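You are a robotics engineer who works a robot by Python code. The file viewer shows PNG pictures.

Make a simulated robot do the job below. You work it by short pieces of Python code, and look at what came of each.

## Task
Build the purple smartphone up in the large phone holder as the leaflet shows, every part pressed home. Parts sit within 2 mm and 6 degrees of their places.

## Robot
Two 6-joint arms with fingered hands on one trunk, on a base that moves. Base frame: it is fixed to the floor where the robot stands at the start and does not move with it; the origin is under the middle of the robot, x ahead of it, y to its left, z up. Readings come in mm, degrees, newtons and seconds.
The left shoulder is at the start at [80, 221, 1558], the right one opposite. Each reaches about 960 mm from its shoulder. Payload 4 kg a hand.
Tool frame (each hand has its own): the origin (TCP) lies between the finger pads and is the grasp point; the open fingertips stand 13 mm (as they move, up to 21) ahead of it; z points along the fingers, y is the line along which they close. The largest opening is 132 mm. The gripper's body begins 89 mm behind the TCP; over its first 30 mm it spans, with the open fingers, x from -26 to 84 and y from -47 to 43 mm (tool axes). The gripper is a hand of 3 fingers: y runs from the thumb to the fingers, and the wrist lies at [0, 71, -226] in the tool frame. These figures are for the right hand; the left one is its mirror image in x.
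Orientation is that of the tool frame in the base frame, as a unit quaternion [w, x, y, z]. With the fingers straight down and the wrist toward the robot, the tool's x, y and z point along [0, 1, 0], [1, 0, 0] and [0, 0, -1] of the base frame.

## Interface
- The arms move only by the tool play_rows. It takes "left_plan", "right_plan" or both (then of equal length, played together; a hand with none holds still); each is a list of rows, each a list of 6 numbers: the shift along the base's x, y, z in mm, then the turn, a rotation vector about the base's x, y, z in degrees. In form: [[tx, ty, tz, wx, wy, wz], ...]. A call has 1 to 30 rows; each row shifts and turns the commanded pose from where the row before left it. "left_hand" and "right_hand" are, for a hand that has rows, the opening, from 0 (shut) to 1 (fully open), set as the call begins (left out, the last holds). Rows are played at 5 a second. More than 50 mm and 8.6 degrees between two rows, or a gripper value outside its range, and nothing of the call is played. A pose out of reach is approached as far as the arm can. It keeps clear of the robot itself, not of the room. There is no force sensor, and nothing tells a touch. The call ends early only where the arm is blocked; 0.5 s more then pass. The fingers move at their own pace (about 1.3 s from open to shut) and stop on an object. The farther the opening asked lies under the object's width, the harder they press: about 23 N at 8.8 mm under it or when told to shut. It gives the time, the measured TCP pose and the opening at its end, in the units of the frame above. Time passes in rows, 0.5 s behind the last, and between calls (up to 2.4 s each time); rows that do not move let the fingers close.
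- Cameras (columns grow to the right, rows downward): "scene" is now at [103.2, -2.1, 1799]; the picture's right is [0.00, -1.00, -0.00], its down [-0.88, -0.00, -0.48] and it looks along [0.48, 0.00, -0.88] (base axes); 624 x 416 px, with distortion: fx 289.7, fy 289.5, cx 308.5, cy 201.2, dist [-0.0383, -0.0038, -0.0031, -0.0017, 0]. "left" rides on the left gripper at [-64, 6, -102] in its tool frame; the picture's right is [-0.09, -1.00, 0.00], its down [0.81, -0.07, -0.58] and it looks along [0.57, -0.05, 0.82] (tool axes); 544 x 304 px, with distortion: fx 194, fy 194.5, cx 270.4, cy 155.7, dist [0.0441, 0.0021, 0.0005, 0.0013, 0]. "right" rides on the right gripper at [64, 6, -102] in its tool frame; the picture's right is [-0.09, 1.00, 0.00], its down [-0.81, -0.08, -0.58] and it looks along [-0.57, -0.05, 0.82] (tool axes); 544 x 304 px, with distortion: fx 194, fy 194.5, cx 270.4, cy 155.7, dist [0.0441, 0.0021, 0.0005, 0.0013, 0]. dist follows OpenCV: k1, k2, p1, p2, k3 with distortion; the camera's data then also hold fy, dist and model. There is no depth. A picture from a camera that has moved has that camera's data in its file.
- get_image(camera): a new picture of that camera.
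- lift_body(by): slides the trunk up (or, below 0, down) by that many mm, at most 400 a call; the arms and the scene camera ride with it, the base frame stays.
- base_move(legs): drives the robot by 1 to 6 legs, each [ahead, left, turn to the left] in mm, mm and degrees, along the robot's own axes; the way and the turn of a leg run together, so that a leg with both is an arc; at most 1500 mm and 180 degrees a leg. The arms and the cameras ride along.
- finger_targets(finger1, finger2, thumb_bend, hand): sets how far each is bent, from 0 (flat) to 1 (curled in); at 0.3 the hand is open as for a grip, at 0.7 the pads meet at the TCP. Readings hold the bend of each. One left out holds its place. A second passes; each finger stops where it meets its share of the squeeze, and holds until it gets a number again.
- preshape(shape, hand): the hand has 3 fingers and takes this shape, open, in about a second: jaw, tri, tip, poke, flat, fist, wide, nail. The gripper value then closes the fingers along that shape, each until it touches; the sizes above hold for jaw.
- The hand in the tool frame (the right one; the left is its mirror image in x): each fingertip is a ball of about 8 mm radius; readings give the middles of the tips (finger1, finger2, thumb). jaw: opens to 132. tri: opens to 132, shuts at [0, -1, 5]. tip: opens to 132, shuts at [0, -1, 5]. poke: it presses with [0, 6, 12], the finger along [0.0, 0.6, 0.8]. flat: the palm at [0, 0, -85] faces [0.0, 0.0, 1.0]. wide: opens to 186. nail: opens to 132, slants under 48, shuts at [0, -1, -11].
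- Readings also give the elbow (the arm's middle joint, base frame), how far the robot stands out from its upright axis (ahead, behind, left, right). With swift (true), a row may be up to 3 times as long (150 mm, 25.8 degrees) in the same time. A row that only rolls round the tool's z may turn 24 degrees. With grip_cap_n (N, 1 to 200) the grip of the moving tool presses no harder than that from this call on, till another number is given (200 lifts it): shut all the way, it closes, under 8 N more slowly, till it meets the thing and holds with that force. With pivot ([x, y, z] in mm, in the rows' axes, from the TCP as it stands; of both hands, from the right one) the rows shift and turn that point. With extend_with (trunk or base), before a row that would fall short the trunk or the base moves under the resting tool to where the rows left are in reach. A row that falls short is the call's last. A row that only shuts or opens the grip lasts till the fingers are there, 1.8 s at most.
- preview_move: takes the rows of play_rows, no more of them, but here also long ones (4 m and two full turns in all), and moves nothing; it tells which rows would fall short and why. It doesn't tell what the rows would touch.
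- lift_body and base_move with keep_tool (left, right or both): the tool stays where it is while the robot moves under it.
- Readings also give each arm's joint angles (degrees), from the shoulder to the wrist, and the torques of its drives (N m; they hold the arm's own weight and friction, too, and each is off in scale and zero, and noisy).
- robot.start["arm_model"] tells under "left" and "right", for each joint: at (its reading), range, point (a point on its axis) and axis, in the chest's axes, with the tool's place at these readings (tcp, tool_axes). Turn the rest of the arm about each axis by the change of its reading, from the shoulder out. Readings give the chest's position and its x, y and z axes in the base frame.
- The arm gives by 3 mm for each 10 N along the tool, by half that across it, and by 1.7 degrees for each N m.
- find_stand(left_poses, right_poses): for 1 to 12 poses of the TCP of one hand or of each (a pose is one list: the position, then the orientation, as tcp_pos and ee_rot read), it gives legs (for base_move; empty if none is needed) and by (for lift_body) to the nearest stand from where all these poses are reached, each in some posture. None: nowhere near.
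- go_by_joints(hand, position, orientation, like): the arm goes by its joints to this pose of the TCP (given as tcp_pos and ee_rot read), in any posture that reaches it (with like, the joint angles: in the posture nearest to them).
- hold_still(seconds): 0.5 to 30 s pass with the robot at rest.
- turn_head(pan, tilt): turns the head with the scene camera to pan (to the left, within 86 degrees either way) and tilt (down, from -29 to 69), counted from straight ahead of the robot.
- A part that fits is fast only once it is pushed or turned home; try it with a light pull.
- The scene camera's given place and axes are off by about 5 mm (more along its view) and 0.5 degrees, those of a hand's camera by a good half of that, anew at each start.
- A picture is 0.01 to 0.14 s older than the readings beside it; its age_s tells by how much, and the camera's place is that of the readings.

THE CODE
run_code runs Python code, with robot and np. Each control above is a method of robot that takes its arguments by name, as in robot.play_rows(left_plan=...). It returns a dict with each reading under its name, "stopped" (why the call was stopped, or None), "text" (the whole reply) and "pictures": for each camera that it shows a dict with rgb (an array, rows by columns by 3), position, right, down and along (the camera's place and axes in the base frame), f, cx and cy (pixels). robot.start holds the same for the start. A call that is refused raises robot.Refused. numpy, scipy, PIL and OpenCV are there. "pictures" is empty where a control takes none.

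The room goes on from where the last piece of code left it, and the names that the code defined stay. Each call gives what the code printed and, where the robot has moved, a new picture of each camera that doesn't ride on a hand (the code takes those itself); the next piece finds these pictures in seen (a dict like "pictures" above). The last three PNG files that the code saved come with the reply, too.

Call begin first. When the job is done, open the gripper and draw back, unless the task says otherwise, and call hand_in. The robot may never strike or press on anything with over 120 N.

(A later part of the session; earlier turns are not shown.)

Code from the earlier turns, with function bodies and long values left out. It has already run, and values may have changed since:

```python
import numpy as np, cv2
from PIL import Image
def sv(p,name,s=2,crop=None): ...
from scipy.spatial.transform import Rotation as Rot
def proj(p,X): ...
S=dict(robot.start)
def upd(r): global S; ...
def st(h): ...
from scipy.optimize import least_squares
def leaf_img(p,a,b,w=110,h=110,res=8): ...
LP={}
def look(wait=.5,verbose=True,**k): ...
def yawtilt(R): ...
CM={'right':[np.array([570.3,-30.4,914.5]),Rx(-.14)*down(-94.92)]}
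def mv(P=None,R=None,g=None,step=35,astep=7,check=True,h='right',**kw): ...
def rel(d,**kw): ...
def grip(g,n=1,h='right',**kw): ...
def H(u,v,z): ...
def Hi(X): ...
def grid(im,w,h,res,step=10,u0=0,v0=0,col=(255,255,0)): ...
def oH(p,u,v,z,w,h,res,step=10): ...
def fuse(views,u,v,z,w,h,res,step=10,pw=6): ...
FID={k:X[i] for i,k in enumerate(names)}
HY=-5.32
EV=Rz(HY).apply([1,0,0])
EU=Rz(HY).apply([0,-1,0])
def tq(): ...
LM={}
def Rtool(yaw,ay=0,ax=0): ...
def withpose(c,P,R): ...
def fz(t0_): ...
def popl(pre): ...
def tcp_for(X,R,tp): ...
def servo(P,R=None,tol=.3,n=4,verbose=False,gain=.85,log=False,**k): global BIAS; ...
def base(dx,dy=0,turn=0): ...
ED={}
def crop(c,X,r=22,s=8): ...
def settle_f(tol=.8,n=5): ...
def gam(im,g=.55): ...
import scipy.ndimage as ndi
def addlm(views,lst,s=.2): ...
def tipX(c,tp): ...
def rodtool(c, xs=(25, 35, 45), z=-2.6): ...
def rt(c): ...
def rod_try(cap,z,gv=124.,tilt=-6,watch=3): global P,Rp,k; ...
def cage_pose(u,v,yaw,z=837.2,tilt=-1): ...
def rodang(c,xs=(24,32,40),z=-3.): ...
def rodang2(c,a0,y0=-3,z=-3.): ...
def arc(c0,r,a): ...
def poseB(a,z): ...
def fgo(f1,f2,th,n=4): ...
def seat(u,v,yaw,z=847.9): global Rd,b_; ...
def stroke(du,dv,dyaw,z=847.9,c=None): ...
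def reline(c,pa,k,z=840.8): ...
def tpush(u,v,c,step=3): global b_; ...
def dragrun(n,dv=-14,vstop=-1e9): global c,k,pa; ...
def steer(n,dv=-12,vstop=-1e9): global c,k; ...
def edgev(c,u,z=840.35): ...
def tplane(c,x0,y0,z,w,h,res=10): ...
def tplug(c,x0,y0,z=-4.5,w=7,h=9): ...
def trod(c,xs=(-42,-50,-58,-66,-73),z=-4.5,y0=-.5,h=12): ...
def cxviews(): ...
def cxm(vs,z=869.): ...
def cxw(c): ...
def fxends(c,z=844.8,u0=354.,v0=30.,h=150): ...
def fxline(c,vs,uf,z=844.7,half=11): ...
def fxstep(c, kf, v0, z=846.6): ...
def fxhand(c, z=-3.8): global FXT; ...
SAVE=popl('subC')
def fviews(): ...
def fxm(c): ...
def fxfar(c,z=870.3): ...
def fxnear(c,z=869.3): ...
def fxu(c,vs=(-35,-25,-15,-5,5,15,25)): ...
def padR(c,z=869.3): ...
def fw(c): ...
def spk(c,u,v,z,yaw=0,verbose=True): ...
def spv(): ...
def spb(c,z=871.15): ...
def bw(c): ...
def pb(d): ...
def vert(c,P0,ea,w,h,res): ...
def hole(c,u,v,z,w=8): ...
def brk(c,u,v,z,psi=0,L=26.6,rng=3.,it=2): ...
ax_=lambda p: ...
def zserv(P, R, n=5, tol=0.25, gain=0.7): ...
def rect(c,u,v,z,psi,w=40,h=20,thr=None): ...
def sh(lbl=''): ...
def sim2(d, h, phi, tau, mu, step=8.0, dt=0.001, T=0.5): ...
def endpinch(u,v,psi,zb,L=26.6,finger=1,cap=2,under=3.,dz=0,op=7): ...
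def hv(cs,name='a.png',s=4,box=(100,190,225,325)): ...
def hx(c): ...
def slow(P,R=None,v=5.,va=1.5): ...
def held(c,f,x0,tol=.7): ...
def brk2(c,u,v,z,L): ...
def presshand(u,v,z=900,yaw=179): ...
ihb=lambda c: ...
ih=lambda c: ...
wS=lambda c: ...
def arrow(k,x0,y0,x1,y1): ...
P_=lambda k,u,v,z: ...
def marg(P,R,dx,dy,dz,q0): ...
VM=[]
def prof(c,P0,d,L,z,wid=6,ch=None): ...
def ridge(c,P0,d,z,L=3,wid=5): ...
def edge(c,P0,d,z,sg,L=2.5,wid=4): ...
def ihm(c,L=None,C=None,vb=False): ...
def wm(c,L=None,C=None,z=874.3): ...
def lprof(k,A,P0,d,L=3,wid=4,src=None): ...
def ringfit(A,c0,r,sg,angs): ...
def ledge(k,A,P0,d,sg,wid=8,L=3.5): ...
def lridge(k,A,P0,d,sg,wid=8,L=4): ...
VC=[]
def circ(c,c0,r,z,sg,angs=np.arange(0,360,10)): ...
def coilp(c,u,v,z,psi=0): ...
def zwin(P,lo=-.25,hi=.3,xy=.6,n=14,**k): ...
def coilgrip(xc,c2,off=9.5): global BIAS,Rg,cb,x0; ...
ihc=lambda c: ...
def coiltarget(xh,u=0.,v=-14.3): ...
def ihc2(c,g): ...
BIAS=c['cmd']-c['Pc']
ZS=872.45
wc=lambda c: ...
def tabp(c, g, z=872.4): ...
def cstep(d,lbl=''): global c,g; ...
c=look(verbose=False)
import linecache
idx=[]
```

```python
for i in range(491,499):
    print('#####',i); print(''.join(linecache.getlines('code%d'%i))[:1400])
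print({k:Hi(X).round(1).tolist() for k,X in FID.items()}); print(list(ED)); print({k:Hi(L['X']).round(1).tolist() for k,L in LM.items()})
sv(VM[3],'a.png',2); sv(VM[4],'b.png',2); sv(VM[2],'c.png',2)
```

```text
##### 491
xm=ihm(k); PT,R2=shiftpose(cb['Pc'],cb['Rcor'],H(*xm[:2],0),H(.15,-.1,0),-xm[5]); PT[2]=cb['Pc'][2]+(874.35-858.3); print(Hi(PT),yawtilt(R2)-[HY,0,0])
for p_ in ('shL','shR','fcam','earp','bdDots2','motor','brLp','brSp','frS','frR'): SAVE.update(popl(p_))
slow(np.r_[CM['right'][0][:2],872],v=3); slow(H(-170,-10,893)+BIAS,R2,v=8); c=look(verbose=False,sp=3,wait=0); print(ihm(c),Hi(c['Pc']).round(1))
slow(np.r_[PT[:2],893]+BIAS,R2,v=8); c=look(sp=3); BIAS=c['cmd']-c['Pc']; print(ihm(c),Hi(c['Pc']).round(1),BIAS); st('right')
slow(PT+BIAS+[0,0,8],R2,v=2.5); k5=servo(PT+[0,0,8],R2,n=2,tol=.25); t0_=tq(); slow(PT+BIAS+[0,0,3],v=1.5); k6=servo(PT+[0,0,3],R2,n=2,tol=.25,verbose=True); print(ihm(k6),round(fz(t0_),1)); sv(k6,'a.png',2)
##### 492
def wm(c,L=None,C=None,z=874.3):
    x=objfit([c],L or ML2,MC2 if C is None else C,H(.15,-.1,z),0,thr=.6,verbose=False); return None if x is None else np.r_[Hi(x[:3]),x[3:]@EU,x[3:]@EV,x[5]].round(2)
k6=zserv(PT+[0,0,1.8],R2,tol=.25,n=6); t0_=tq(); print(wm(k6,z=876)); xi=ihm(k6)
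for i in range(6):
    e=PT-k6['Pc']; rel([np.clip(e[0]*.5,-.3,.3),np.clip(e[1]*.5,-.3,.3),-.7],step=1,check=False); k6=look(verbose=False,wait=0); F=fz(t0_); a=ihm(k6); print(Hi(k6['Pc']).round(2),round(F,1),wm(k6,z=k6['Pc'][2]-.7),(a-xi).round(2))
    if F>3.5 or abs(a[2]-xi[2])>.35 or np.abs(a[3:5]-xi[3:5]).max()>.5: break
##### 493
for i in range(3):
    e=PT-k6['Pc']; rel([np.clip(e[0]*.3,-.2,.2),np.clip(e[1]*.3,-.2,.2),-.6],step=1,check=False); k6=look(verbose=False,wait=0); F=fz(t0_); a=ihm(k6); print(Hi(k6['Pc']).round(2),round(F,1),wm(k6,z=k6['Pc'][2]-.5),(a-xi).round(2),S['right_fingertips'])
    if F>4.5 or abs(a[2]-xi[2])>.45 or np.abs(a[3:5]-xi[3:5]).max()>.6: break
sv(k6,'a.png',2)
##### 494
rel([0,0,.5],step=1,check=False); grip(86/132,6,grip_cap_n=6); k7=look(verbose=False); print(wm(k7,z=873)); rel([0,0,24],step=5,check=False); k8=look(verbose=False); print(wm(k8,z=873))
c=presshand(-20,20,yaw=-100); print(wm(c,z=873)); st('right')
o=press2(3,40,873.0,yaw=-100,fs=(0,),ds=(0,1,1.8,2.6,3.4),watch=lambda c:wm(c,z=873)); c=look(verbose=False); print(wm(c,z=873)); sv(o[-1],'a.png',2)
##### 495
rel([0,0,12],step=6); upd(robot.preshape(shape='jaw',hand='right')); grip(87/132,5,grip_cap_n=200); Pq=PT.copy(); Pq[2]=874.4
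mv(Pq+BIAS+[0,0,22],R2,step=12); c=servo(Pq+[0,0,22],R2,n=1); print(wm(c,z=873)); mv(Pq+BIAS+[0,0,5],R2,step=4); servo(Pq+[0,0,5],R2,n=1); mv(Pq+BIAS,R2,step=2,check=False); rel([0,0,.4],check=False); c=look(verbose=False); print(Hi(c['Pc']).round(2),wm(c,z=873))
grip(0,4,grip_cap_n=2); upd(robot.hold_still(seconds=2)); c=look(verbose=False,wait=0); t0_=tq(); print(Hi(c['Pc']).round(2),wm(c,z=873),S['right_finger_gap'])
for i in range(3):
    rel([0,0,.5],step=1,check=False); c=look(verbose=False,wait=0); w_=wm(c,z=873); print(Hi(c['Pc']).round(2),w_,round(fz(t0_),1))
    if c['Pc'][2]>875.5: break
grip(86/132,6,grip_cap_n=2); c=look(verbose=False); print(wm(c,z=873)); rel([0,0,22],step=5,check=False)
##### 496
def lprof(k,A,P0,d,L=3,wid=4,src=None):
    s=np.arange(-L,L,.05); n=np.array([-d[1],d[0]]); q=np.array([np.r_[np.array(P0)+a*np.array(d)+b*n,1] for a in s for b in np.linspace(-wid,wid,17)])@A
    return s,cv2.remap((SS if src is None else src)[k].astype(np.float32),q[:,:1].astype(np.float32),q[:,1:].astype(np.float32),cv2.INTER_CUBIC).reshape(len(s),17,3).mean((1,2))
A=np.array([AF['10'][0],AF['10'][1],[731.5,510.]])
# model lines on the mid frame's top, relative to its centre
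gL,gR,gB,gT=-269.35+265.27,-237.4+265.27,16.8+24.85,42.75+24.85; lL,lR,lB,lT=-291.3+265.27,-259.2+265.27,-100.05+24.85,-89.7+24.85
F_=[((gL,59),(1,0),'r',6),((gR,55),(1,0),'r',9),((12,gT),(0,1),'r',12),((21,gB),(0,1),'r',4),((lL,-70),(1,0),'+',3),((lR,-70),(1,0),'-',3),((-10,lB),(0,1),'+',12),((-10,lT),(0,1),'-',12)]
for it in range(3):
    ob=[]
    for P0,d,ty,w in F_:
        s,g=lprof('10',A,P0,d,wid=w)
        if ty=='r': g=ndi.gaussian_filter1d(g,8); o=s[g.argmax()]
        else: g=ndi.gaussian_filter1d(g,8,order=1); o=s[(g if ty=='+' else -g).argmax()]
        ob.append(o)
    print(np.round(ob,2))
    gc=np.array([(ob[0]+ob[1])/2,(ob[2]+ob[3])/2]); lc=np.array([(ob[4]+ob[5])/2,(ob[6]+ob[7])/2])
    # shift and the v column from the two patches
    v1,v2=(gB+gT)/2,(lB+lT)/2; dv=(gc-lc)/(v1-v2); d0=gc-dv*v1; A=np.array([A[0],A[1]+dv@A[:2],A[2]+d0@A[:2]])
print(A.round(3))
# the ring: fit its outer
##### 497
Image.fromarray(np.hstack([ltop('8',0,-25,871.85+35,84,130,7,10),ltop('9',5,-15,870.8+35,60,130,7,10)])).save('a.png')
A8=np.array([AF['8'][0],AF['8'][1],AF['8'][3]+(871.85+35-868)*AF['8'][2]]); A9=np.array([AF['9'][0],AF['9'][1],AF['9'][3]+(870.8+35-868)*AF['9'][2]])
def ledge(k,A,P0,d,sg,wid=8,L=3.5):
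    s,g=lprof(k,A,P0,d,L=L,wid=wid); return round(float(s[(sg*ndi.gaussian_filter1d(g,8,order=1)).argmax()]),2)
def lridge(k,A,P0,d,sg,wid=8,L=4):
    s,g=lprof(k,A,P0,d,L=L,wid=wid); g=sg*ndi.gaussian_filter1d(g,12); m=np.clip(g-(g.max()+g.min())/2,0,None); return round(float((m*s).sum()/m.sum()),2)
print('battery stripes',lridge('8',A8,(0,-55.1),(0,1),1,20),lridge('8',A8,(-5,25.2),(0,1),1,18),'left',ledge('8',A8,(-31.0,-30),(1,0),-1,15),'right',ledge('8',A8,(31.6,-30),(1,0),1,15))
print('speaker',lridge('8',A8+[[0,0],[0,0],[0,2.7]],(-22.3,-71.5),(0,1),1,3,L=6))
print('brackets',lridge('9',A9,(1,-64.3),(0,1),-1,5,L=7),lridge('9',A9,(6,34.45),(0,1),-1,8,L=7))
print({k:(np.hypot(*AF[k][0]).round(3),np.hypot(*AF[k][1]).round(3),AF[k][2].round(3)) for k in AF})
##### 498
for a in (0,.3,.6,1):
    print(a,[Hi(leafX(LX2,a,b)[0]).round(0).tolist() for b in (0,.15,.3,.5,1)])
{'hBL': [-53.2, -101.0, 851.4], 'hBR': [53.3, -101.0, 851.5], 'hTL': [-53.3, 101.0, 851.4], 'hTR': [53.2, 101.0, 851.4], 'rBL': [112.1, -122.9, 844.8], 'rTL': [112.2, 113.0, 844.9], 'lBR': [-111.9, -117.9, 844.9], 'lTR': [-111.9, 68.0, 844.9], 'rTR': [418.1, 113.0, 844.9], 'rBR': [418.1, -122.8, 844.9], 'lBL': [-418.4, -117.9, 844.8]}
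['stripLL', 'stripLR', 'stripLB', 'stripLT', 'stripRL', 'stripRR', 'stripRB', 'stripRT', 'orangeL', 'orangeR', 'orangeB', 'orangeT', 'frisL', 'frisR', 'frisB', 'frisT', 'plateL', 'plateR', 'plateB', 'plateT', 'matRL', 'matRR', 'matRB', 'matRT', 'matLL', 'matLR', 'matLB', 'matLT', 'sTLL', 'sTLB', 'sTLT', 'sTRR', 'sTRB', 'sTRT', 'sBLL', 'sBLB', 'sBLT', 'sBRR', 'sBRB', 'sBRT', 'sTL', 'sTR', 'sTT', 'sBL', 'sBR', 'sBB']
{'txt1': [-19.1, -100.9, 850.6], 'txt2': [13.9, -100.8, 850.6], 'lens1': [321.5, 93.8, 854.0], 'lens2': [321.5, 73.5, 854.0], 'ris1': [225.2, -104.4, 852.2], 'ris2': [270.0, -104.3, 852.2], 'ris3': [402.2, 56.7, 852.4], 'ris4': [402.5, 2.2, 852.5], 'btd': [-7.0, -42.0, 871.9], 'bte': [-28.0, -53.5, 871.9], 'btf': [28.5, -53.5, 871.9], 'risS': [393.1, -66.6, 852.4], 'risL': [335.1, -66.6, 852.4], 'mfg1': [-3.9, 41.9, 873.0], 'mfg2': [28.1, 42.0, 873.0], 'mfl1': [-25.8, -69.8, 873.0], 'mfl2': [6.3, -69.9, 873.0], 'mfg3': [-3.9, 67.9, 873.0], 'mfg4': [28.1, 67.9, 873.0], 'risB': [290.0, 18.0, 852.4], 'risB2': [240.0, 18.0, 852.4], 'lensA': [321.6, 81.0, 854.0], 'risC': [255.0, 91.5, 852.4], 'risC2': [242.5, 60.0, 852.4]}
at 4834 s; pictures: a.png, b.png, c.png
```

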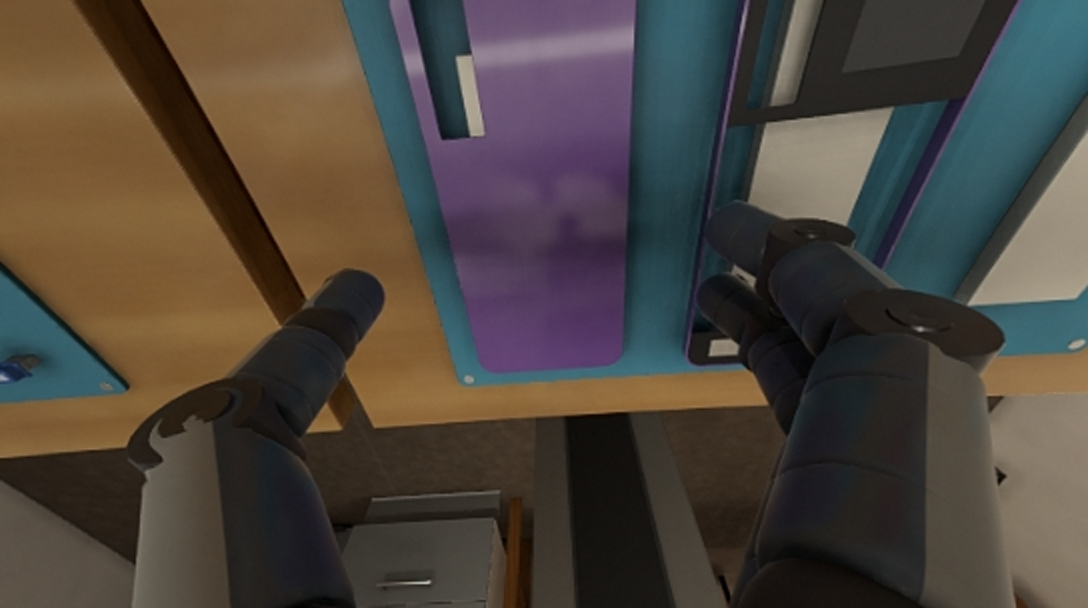

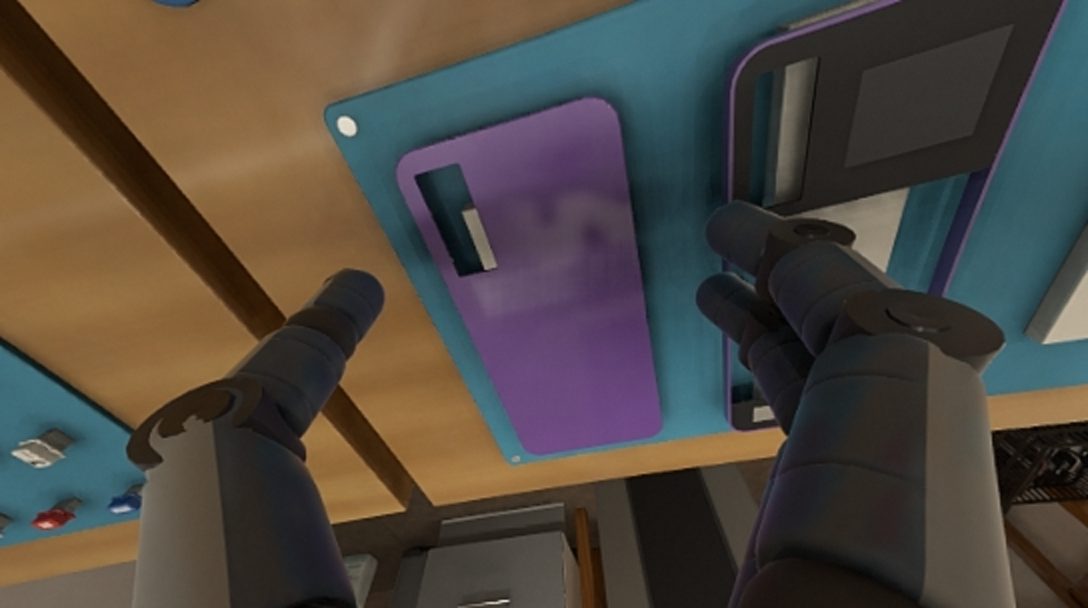

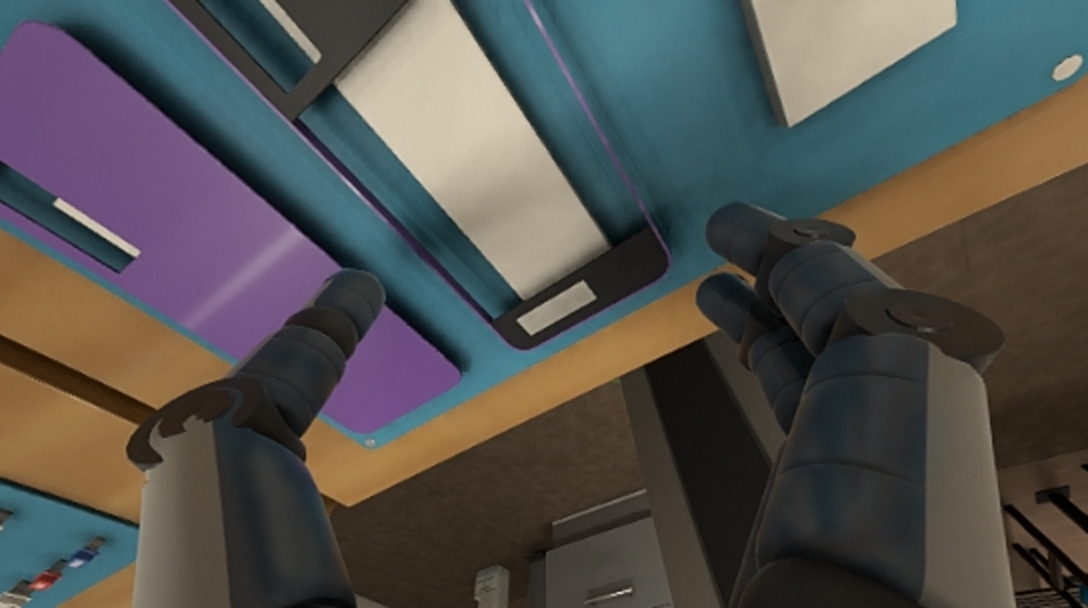

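```python
FID['lTL']=H(-418.4,68.0,844.85)
upd(robot.preshape(shape='jaw',hand='right')); grip(100/132,4,grip_cap_n=200)
VP=[]
for u,v,y,z in ((0,10,-90,900),(-20,30,-90,900),(0,-45,-90,900)):
    mv(H(u,v,z)+BIAS,HY+y,step=15); c=look(verbose=False,sp=2); VP.append(c); print(c['nfid'],Hi(c['position']).round(),wm(c,z=873))
Image.fromarray(gam(fuse(VP,0,0,873.05,100,190,5,10),.7)).save('a.png')
mv(H(0,0,915),HY-90,step=10); base(0,270); VB=[]
for u,v,y,z in ((-370,-25,-90,900),(-370,15,-90,885),(-400,-20,-75,885),(-340,-30,-110,885),(-370,-60,-90,885)):
    mv(H(u,v,z),HY+y,step=25); c=look(verbose=True,sp=3); VB.append(c); print(c['nfid'],Hi(c['position']).round(),c['sig'][:3].round(2),S['right_joint angles'])
BIAS=c['cmd']-c['Pc']
Image.fromarray(np.hstack([grid(gam(oH(c,-365,-25,853.2,120,200,3,0),.7),120,200,3,20,-365,-25) for c in VB[:4]])).save('b.png')
```

```text
21 [   7.   71. 1002.] [  0.17   0.37 872.99  -0.01  -0.18  -0.09]
20 [ -13.   92. 1001.] [  0.21   0.27 872.71  -0.09   0.19  -0.08]
13 [   8.   16. 1001.] [ -0.27  -0.1  872.8    0.24   0.04   0.2 ]
base [132.   55.9   0.3] -> [134.9, 323.4, -0.0]
loc {'lBL': 0.05} {'frisL': (6, 0.01), 'frisB': (2, 0.0), 'matLL': (12, 0.0), 'matLB': (7, 0.01)} d [-0.14  0.66 -0.68 -0.02 -0.05  0.07] sig [0.27 0.26 0.27 0.1  0.13 0.08]
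3 [-364.   36. 1000.] [0.27 0.26 0.27] [-21.3, 10.1, 0.0, 70.8, 39.1, -65.6, 104.8]
loc {'lBL': 0.47, 'lTL': 0.08} {'frisL': (6, 0.0), 'matLL': (14, -0.04), 'matLB': (7, -0.11)} d [ 0.99  0.69 -0.59 -0.03 -0.1   0.11] sig [0.17 0.25 0.34 0.1  0.14 0.08]
3 [-364.   78.  986.] [0.17 0.25 0.34] [-19.1, 17.7, 0.0, 57.7, 41.2, -62.9, 99.1]
loc {'lBL': 0.09} {'matLL': (12, 0.0), 'matLB': (8, 0.02)} d [ 0.4   0.63 -0.65 -0.08  0.01 -0.08] sig [2.16 0.43 1.89 0.13 0.15 0.08]
2 [-410.   42.  985.] [2.16 0.43 1.89] [-23.6, 17.6, 0.0, 57.9, 41.5, -69.5, 91.2]
loc {'lTL': 0.15} {'frisL': (1, 0.04), 'matLL': (12, -0.08), 'matLB': (8, 0.07)} d [-0.04  0.07 -0.37  0.04 -0.14 -0.1 ] sig [0.39 0.3  0.14 0.08 0.19 0.08]
2 [-312.   25.  986.] [0.39 0.3  0.14] [-19.8, 4.4, 0.0, 75.3, 34.1, -53.7, 121.1]
loc {'lBL': 0.08} {'matLL': (10, -0.02), 'matLB': (6, 0.02)} d [-0.28 -0.52  0.03 -0.05 -0.02  0.01] sig [1.66 1.04 1.97 0.14 0.14 0.09]
2 [-362.    1.  986.] [1.66 1.04 1.97] [-23.5, 5.4, 0.0, 74.2, 38.8, -63.3, 106.0]
at 4856 s; pictures: scene, a.png, b.png
```

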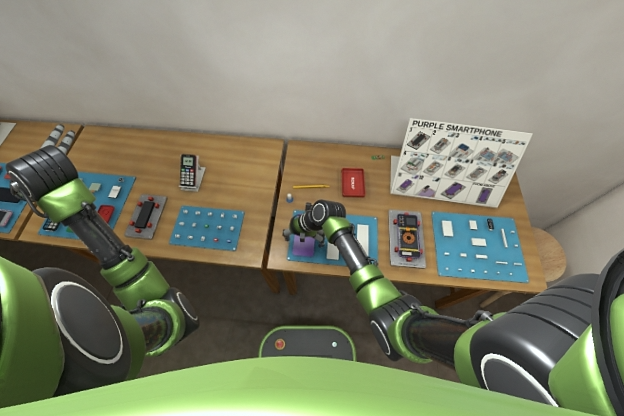

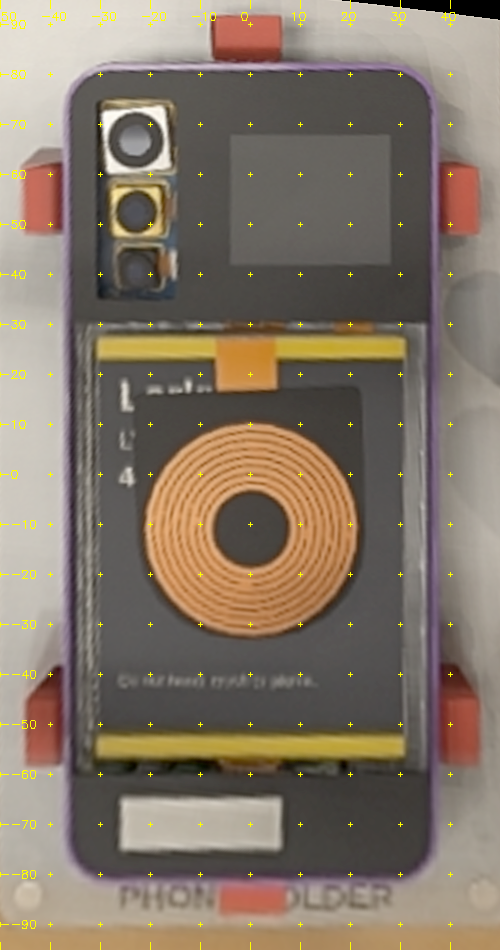

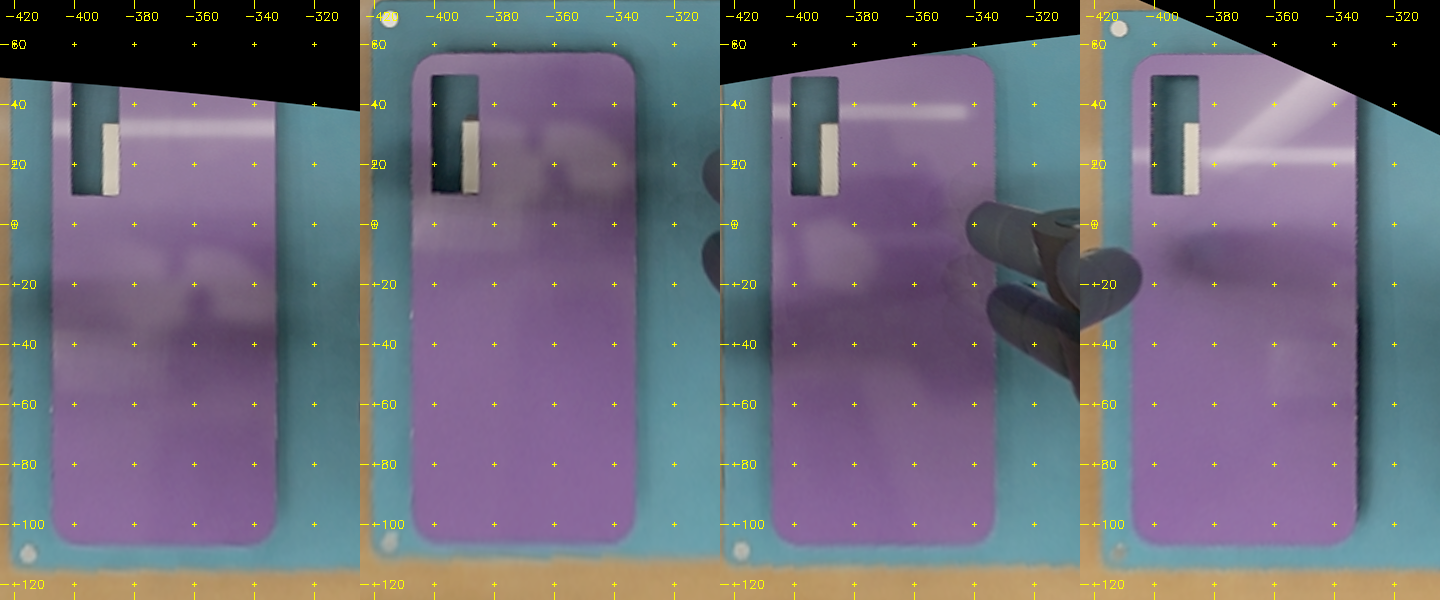

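```python
def purp(im):
    g=im.astype(np.float32); return (g[...,0]+g[...,2]-2*g[...,1])/(g.mean(2)+25)
def cov_edges(W,L,win):
    wl,wr,wb,wt=win; E=[]
    for v in np.arange(-66,67,11.): E+= [('L',(-W/2,v),(1,0)),('R',(W/2,v),(-1,0))]
    for u in np.arange(-24,25,8.): E+= [('B',(u,-L/2),(0,1)),('T',(u,L/2),(0,-1))]
    for v in np.arange(wb+6,wt-4,7.): E+= [('wl',(wl,v),(-1,0)),('wr',(wr,v),(1,0))]
    for u in (wl+4.5,wl+8,wr-4.5): E+= [('wb',(u,wb),(0,-1)),('wt',(u,wt),(0,1))]
    return E
def cpt(x,p):
    T=Rot.from_rotvec(np.radians(x[3]*EU+x[4]*EV+x[5]*np.array([0,0,1.]))); p=np.atleast_2d(p)
    return H(*x[:3])+T.apply(p[:,:1]*EU+p[:,1:2]*EV)
def cov_obs(c,x,E,Ls=2.5,thr=.2):
    if 'purp' not in c: c['purp']=purp(c['rgb'])
    out=[]; s=np.arange(-Ls-1.5,Ls+1.5,.1)
    for nm,p,d in E:
        p=np.array(p,float); d=np.array(d,float); n=np.array([-d[1],d[0]]); w=3.5 if nm[0]!='w' else 1.5
        q=(p+s[:,None,None]*d+np.linspace(-w,w,7)[None,:,None]*n).reshape(-1,2); uv=proj(c,cpt(x,q)).astype(np.float32)
        if (uv<1).any() or (uv[:,0]>542).any() or (uv[:,1]>302).any(): continue
        g=cv2.remap(c['purp'],uv[:,:1],uv[:,1:],cv2.INTER_LINEAR).reshape(len(s),7).mean(1); dg=ndi.gaussian_filter1d(g,6,order=1,mode='nearest'); m=np.abs(s)<=Ls; i=np.argmax(np.where(m,dg,-9))
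        if g[min(i+14,len(s)-1)]-g[max(i-14,0)]<thr or abs(s[i])>Ls-.1: continue
        out.append((nm,p,d,s[i],proj(c,cpt(x,p+s[i]*d))[0]))
    return out
def back(c,x,uv,p):
    # where the pixel uv meets the cover's plane, near p
    p=np.array(p,float)
    for _ in range(2):
        a=proj(c,cpt(x,np.array([p,p+[.5,0],p+[0,.5]]))); p=p+np.linalg.solve(np.c_[a[1]-a[0],a[2]-a[0]]*2,uv-a[0])
    return p
x=np.array([-370.2,-24.9,853.2,0,0,0.]); E=cov_edges(74.7,163.7,(-31,-15,35,75))
for c in VB:
    o=cov_obs(c,x,E); print({k:(sum(a[0]==k for a in o),round(float(np.median([(a[1]+a[3]*a[2])@np.abs(a[2]) for a in o if a[0]==k])),2)) for k in ('L','R','B','T','wl','wr','wb','wt') if any(a[0]==k for a in o)})
    print('   L',[round(a[3],1) for a in o if a[0]=='L'],'R',[round(a[3],1) for a in o if a[0]=='R'])
Image.fromarray(np.hstack([gam(crop(c,H(-393,28,853),r=40,s=6),.7) for c in VB[:3]])).save('a.png')
Image.fromarray(np.hstack([gam(crop(VB[3],H(-333,-20,853),r=30,s=8),.7),gam(crop(VB[1],H(-370,57,853),r=30,s=8),.7),gam(crop(VB[3],H(-401,30,853),r=30,s=8),.7)])).save('b.png')
```

```text
{'L': (13, -37.75), 'R': (12, 37.55), 'B': (7, -82.05), 'wl': (5, -30.3), 'wr': (4, -15.1), 'wb': (3, 35.3)}
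   L [np.float64(-0.2), np.float64(-0.3), np.float64(-0.3), np.float64(-0.3), np.float64(-0.5), np.float64(-0.5), np.float64(-0.5), np.float64(-0.4), np.float64(-0.4), np.float64(-0.4), np.float64(-0.4), np.float64(-0.5), np.float64(-0.4)] R [np.float64(0.2), np.float64(-0.1), np.float64(-0.1), np.float64(-0.3), np.float64(-0.2), np.float64(-0.2), np.float64(-0.2), np.float64(-0.2), np.float64(-0.2), np.float64(-0.3), np.float64(-0.2), np.float64(-0.4)]
{'L': (13, -37.75), 'R': (13, 37.35), 'B': (7, -81.45), 'T': (7, 82.65), 'wl': (5, -30.2), 'wr': (5, -15.1), 'wb': (3, 36.4), 'wt': (3, 74.6)}
   L [np.float64(-0.2), np.float64(-0.3), np.float64(-0.2), np.float64(-0.3), np.float64(-0.4), np.float64(-0.3), np.float64(-0.4), np.float64(-0.5), np.float64(-0.6), np.float64(-0.5), np.float64(-0.5), np.float64(-0.5), np.float64(-0.5)] R [np.float64(0.3), np.float64(0.1), np.float64(0.0), np.float64(0.1), np.float64(0.1), np.float64(0.1), np.float64(0.1), np.float64(0.0), np.float64(0.0), np.float64(0.0), np.float64(-0.1), np.float64(0.0), np.float64(0.0)]
{'L': (13, -37.95), 'R': (11, 36.95), 'B': (7, -82.05), 'wl': (5, -30.7), 'wr': (5, -15.3), 'wb': (3, 35.1)}
   L [np.float64(-0.3), np.float64(-0.4), np.float64(-0.5), np.float64(-0.4), np.float64(-0.6), np.float64(-0.6), np.float64(-0.7), np.float64(-0.6), np.float64(-0.6), np.float64(-0.5), np.float64(-0.6), np.float64(-0.6), np.float64(-0.6)] R [np.float64(0.4), np.float64(0.3), np.float64(0.3), np.float64(0.4), np.float64(0.3), np.float64(0.7), np.float64(0.5), np.float64(0.2), np.float64(0.3), np.float64(0.4), np.float64(0.4)]
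{'L': (13, -37.65), 'R': (12, 38.05), 'B': (7, -82.05), 'T': (3, 82.15), 'wl': (5, -30.3), 'wr': (5, -15.3), 'wb': (3, 35.5), 'wt': (3, 74.3)}
   L [np.float64(-0.3), np.float64(-0.2), np.float64(-0.3), np.float64(-0.3), np.float64(-0.2), np.float64(-0.3), np.float64(0.1), np.float64(1.8), np.float64(-0.3), np.float64(-0.4), np.float64(-0.4), np.float64(-0.3), np.float64(-0.3)] R [np.float64(-0.7), np.float64(-0.8), np.float64(-0.8), np.float64(-0.9), np.float64(-1.0), np.float64(-1.1), np.float64(-0.7), np.float64(-0.5), np.float64(-0.5), np.float64(-0.7), np.float64(-0.7), np.float64(-0.6)]
{'L': (9, -37.75), 'R': (9, 37.65), 'B': (7, -82.05)}
   L [np.float64(-0.2), np.float64(-0.3), np.float64(-0.7), np.float64(-0.5), np.float64(-0.4), np.float64(-0.3), np.float64(-0.4), np.float64(-0.4), np.float64(-0.4)] R [np.float64(-0.2), np.float64(-0.2), np.float64(-0.2), np.float64(-0.2), np.float64(-0.4), np.float64(-0.3), np.float64(-0.3), np.float64(-0.3), np.float64(-0.3)]
at 4856 s; pictures: a.png, b.png
```

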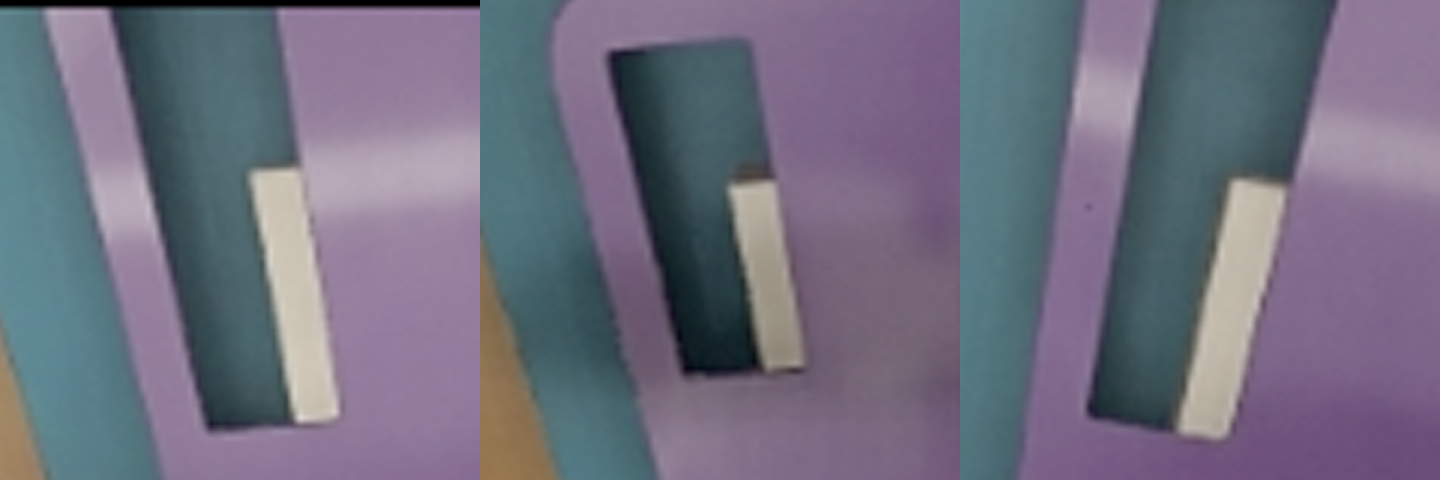

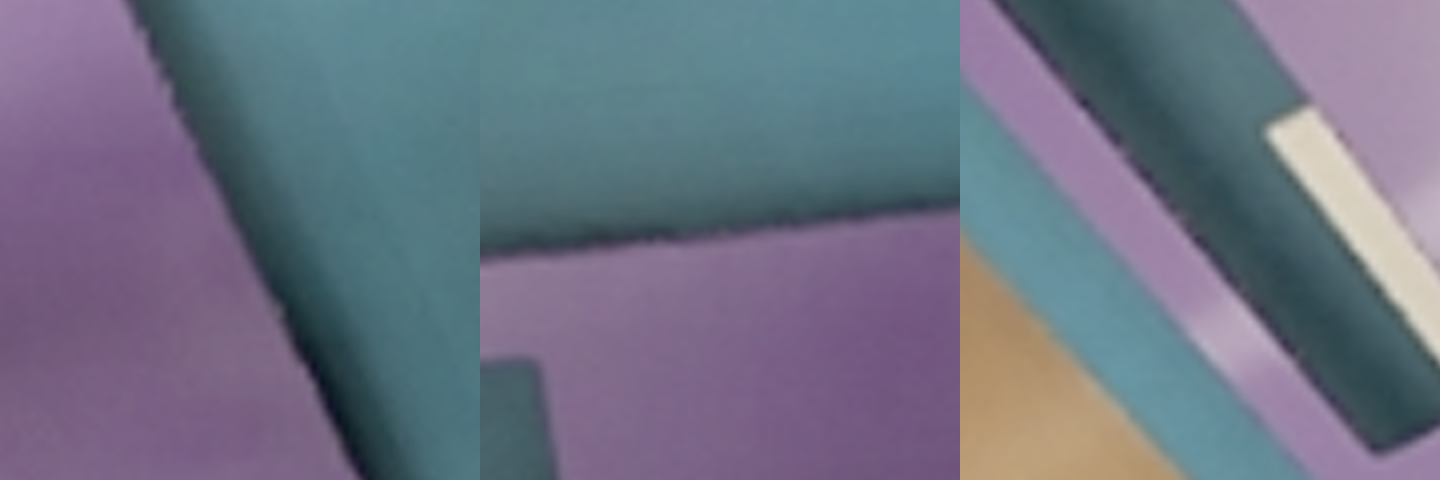

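```python
EC=cov_edges(75.2,164.1,(-30.2,-15.0,35.3,74.3))
def cfit(c,x0,E=None,sg=(5,5,3,3,3,5),vb=False,Ls=(3,1.5,1.),skip=()):
    E=[e for e in (E or EC) if e[0] not in skip]; x=np.array(x0,float); x0=x.copy()
    for L_ in Ls:
        o=cov_obs(c,x,E,L_)
        if len(o)<8: print('few edges',len(o)); return None
        P=np.array([a[1] for a in o]); D=np.array([a[2] for a in o]); U=np.array([a[4] for a in o]); Tn=np.c_[-D[:,1],D[:,0]]
        t=proj(c,cpt(x,P+Tn))-proj(c,cpt(x,P)); N=np.c_[-t[:,1],t[:,0]]/np.linalg.norm(t,axis=1)[:,None]
        s=least_squares(lambda x:np.r_[((proj(c,cpt(x,P))-U)*N).sum(1)/.25,(x-x0)/np.array(sg)],x,loss='cauchy',f_scale=1.5); x=s.x
    if vb: print('cfit n',len(o),'rms',np.sqrt(np.mean(s.fun[:-6]**2)).round(2),'sig',np.sqrt(np.diag(np.linalg.inv(s.jac.T@s.jac))).round(2))
    return x.round(2)
XC=np.array([-370.3,-24.85,853.15,0,0,0.])
for c in VB: print(cfit(c,XC,vb=True))
grip(75/132,5,grip_cap_n=200); settle_f(); T75=np.array(S['right_fingertips']); print(T75,S['right_finger_gap']); grip(83/132,4); settle_f(); print(S['right_fingertips'],S['right_finger_gap'])
zt=T75[:,2]; ax=np.degrees((zt[2]-zt[:2].mean())/91); Rg=Rtool(HY-90,0,ax); Pg=tcp_for(H(-370.3,-26.3,852.75),Rg,[0,.3,(zt[2]+zt[:2].mean())/2-1.4]); print(ax,Hi(Pg).round(2))
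mv(Pg+BIAS+[0,0,22],Rg,step=12); c=servo(Pg+[0,0,22],Rg,n=2,verbose=True); print(cfit(c,XC,vb=True)); sv(c,'a.png',2); c22=c
Image.fromarray(gam(fuse(VB+[c],-300,-25,852.35,200,200,4,10),.7)).save('b.png')
```

```text
cfit n 44 rms 0.72 sig [0.08 0.14 0.15 0.13 0.43 0.06]
[-370.3   -24.92  853.41    0.21   -0.14   -0.06]
cfit n 56 rms 1.08 sig [0.08 0.07 0.14 0.1  0.39 0.06]
[-370.42  -24.36  852.96   -0.06   -0.07   -0.  ]
cfit n 44 rms 1.08 sig [0.06 0.19 0.27 0.13 0.39 0.06]
[-370.53  -25.17  852.86   -0.      0.15    0.07]
cfit n 50 rms 1.11 sig [0.08 0.12 0.18 0.19 0.28 0.11]
[-369.8   -24.91  853.43    0.11    0.45    0.08]
cfit n 26 rms 0.45 sig [0.1  0.36 0.17 0.29 0.48 0.08]
[-370.19  -24.92  853.54    0.23    0.2    -0.05]
[[ 12.2  45.5   5.3]
 [-11.7  44.8   5.7]
 [ -0.2 -45.4   3.7]] 73.6
[[12.5, 48.8, 4.9], [-11.7, 49.3, 4.2], [-0.5, -50.5, 4.5]] 82.6
-1.1333231112477822 [-370.66  -26.3   855.94]
loc {'lBL': 0.12} {'frisL': (3, 0.0), 'frisB': (3, 0.01), 'matLL': (11, -0.01), 'matLB': (7, -0.03)} d [-1.24  0.3  -0.01 -0.08 -0.1  -0.02] sig [0.23 0.26 0.33 0.1  0.16 0.08]
loc {'lBL': 0.06} {'frisL': (3, -0.01), 'frisB': (3, 0.05), 'matLL': (11, -0.02), 'matLB': (7, 0.0)} d [-0.28  0.32 -0.35 -0.1  -0.07 -0.01] sig [0.24 0.26 0.32 0.1  0.14 0.08]
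loc {'lBL': 0.06} {'frisL': (3, 0.02), 'frisB': (4, -0.02), 'matLL': (11, -0.02), 'matLB': (7, 0.11)} d [-0.57  0.09  0.18 -0.02  0.01  0.1 ] sig [0.24 0.23 0.28 0.09 0.13 0.08]
servo [-370.41, -26.41, 878.27] [-89.65, -1.1, 0.37] err [ 0.13  0.25 -0.33] n 3 bias [ 1.7  0.6 -0.2]
cfit n 43 rms 0.82 sig [0.07 0.13 0.11 0.1  0.35 0.06]
[-370.31  -25.22  853.29    0.27    0.17   -0.04]
at 4864 s; pictures: scene, a.png, b.png
```

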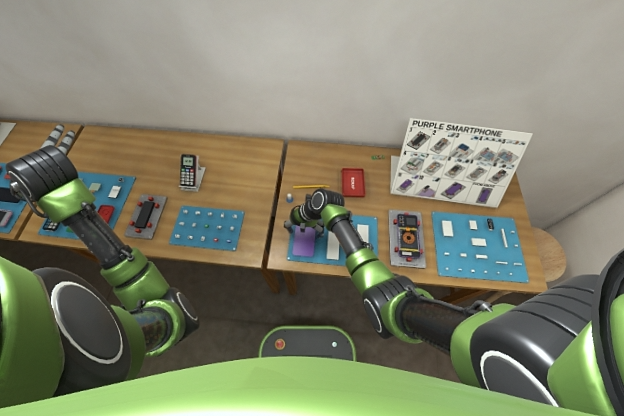

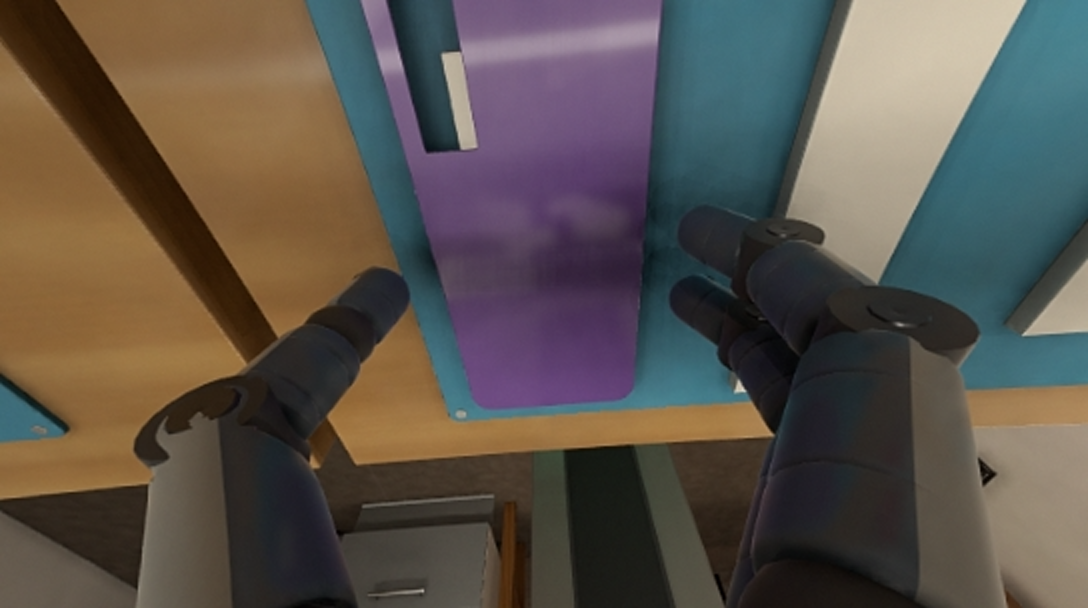

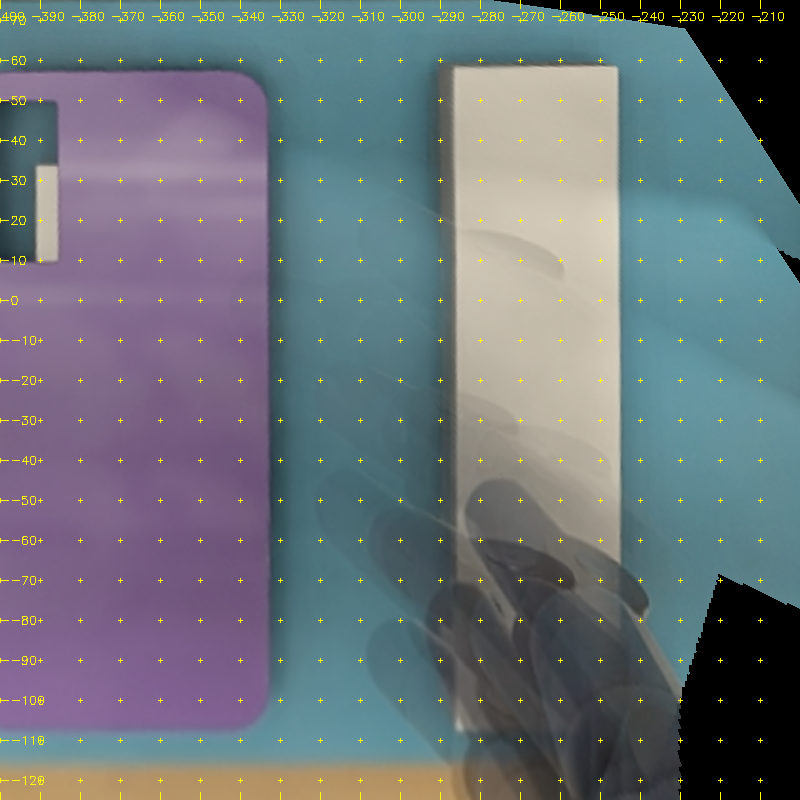

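```python
addlm([VB[0],c22],[('cvw',-392,14,853.0,26,16),('cvr',-389,32,852.5,14,14)],s=.25)
Rg=Rtool(HY-90,0,-.65); Pg=tcp_for(H(-370.3,-26.3,852.8),Rg,[0,.0,3.1]); print(Hi(Pg).round(2))
mv(Pg+BIAS+[0,0,9],Rg,step=4); c=servo(Pg+[0,0,9],Rg,n=1); print(cfit(c,XC)); t0_=tq()
mv(Pg+BIAS+[0,0,2.5],Rg,step=2,check=False); c=servo(Pg+[0,0,2.5],Rg,n=1); print(cfit(c,XC),round(fz(t0_),1))
mv(Pg+BIAS+[0,0,.7],Rg,step=1,check=False); ca,ok=zwin(Pg,lo=-.2,hi=.4,xy=.6); print(ok,cfit(ca,XC),round(fz(t0_),1),S['right_fingertips'],ca['res'],(yawtilt(ca['Rcor'])-[HY,0,0]).round(2)); sv(ca,'a.png',2)
```

```text
[-370.34  -26.3   855.9 ]
servo [-370.24, -25.79, 864.56] [-90.12, -0.62, 0.02] err [-0.5   0.14  0.34] n 4 bias [0.9 0.8 0.2]
[-370.41  -25.31  853.01    0.17   -0.07    0.01]
servo [-370.7, -25.96, 858.43] [-90.08, -0.61, 0.05] err [-0.37 -0.33 -0.03] n 4 bias [1.1 0.2 0.4]
[-370.4   -25.1   853.08    0.05   -0.25    0.06] -0.2
zwin 13 [-370.62  -25.86  856.29] [-0.46 -0.25 -0.39] 3
False [-370.38  -25.25  852.94    0.1     0.08    0.03] 10.3 [[12.2, 49.3, 5.6], [-11.7, 49.4, 4.6], [0.5, -50.8, 3.6]] {'cvw': 0.06, 'cvr': 0.07} [-90.19  -1.19   0.01]
at 4876 s; pictures: scene, a.png
```

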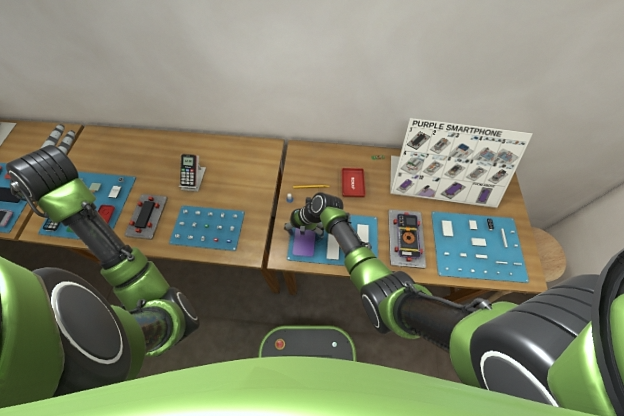

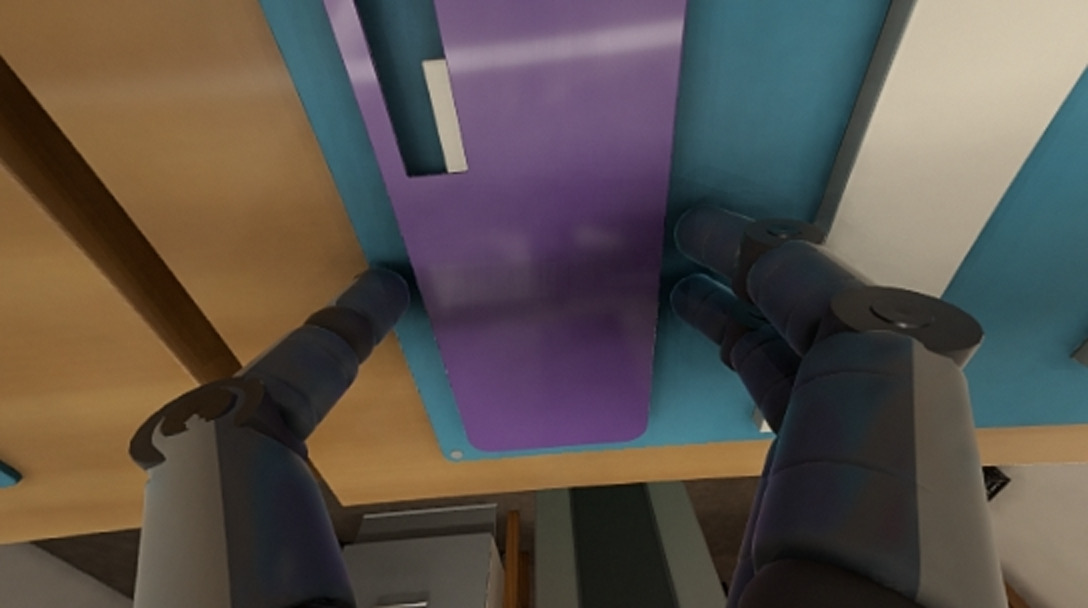

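```python
print('cmd-true',(ca['cmd']-ca['Pc']).round(2),BIAS.round(2))
for i in range(10):
    rel([0,0,.5],step=1,check=False); c=look(verbose=False,sp=2,wait=0); F=fz(t0_); print(Hi(c['Pc']).round(2),(c['cmd']-c['Pc']).round(2),(yawtilt(c['Rcor'])-[HY,0,0]).round(2),round(F,1),cfit(c,XC)[:3],S['right_fingertips'])
    if F<.8 and c['Pc'][2]>856.9: break
```

```text
cmd-true [-0.77 -0.47 -3.51] [1.11 0.19 0.37]
[-370.4   -25.97  856.7 ] [-0.64 -0.26 -3.42] [-90.15  -1.12  -0.17] 8.6 [-370.49  -25.24  852.92] [[12.2, 49.3, 5.6], [-11.7, 49.4, 4.6], [0.5, -50.8, 3.6]]
[-370.49  -26.04  856.63] [-0.59 -0.35 -2.86] [-90.12  -1.12  -0.18] 8.2 [-370.47  -25.26  852.92] [[12.2, 49.3, 5.6], [-11.7, 49.4, 4.6], [0.5, -50.8, 3.6]]
[-370.49  -26.06  856.62] [-0.56 -0.35 -2.34] [-90.1   -1.07  -0.14] 8.2 [-370.48  -25.32  852.94] [[12.2, 49.3, 5.6], [-11.7, 49.4, 4.6], [0.5, -50.8, 3.6]]
[-370.31  -25.99  856.7 ] [-0.61 -0.17 -1.92] [-90.15  -1.01  -0.07] 6.0 [-370.46  -25.26  852.98] [[12.2, 49.3, 5.6], [-11.7, 49.4, 4.6], [0.5, -50.8, 3.6]]
[-370.61  -26.49  857.12] [-0.15 -0.51 -1.85] [-90.09  -0.86  -0.14] 5.3 [-370.47  -25.17  852.93] [[12.2, 50.4, 5.8], [-12.0, 48.7, 6.4], [0.0, -50.4, 3.6]]
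[-370.34  -26.81  857.2 ] [ 0.2  -0.27 -1.43] [-90.04  -0.95  -0.1 ] 4.0 [-370.42  -25.1   853.16] [[11.5, 49.5, 5.3], [-12.1, 49.5, 4.5], [0.5, -51.7, 3.6]]
[-369.9   -26.9   857.31] [ 0.33  0.15 -1.04] [-90.09  -0.85  -0.01] 3.9 [-370.39  -25.16  853.24] [[11.5, 49.5, 5.3], [-12.1, 49.5, 4.5], [0.5, -51.7, 3.6]]
[-369.88  -26.88  857.33] [ 0.31  0.18 -0.56] [-90.15  -0.77   0.01] 2.7 [-370.41  -25.22  853.14] [[11.5, 49.5, 5.3], [-12.1, 49.5, 4.5], [0.5, -51.7, 3.6]]
[-369.89  -26.91  857.18] [0.34 0.16 0.1 ] [-90.1   -0.71   0.06] 2.9 [-370.39  -25.12  853.14] [[12.5, 48.2, 5.2], [-12.1, 49.5, 4.5], [0.5, -51.7, 3.6]]
[-369.99  -26.98  857.27] [0.4  0.06 0.5 ] [-90.1   -0.79   0.02] 0.4 [-370.4   -25.16  853.16] [[12.2, 50.3, 4.8], [-12.1, 49.5, 4.5], [1.4, -50.0, 4.4]]
at 4882 s; pictures: scene
```

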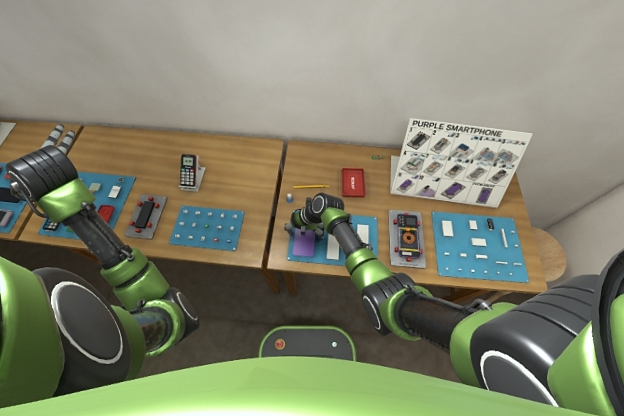

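```python
rel([0,0,.3],step=1,check=False); c=look(verbose=False,sp=2,wait=0); print(Hi(c['Pc']).round(2),round(fz(t0_),1))
SAVE.update(popl('cv'))
grip(0,4,grip_cap_n=5); upd(robot.hold_still(seconds=2.)); cb=look(verbose=False,wait=0,sp=1); print(S['right_fingertips'],S['right_finger_gap'],Hi(cb['Pc']).round(2),round(fz(t0_),1))
x0=cfit(cb,XC,vb=True); print(x0)
def ihb(c,x=None): return cfit(withpose({k:v for k,v in c.items()},cb['Pc'],cb['Rcor']),x0 if x is None else x)
slow(CM['right'][0]+[0,0,3],v=.8); k=look(verbose=False); print(ihb(k),Hi(k['Pc']).round(2)); upd(robot.hold_still(seconds=4)); k=look(verbose=False,wait=0); print(ihb(k),S['right_fingertips']); sv(k,'a.png',2)
```

```text
[-369.87  -27.04  857.41] 1.6
[[11.8, 43.8, 4.7], [-12.2, 45.3, 4.5], [0.1, -43.9, 4.2]] 71.6 [-370.14  -27.08  857.8 ] 3.2
cfit n 41 rms 1.24 sig [0.08 0.16 0.1  0.09 0.33 0.06]
[-369.76  -25.37  852.99    0.13   -0.44   -0.07]
[-370.04  -25.44  851.15    0.25   -4.02   -0.13] [-369.82  -27.43  860.73]
[-370.04  -25.44  851.14    0.25   -4.01   -0.13] [[11.8, 43.8, 4.7], [-12.2, 45.3, 4.5], [-0.1, -43.4, 4.1]]
at 4892 s; pictures: scene, a.png
```

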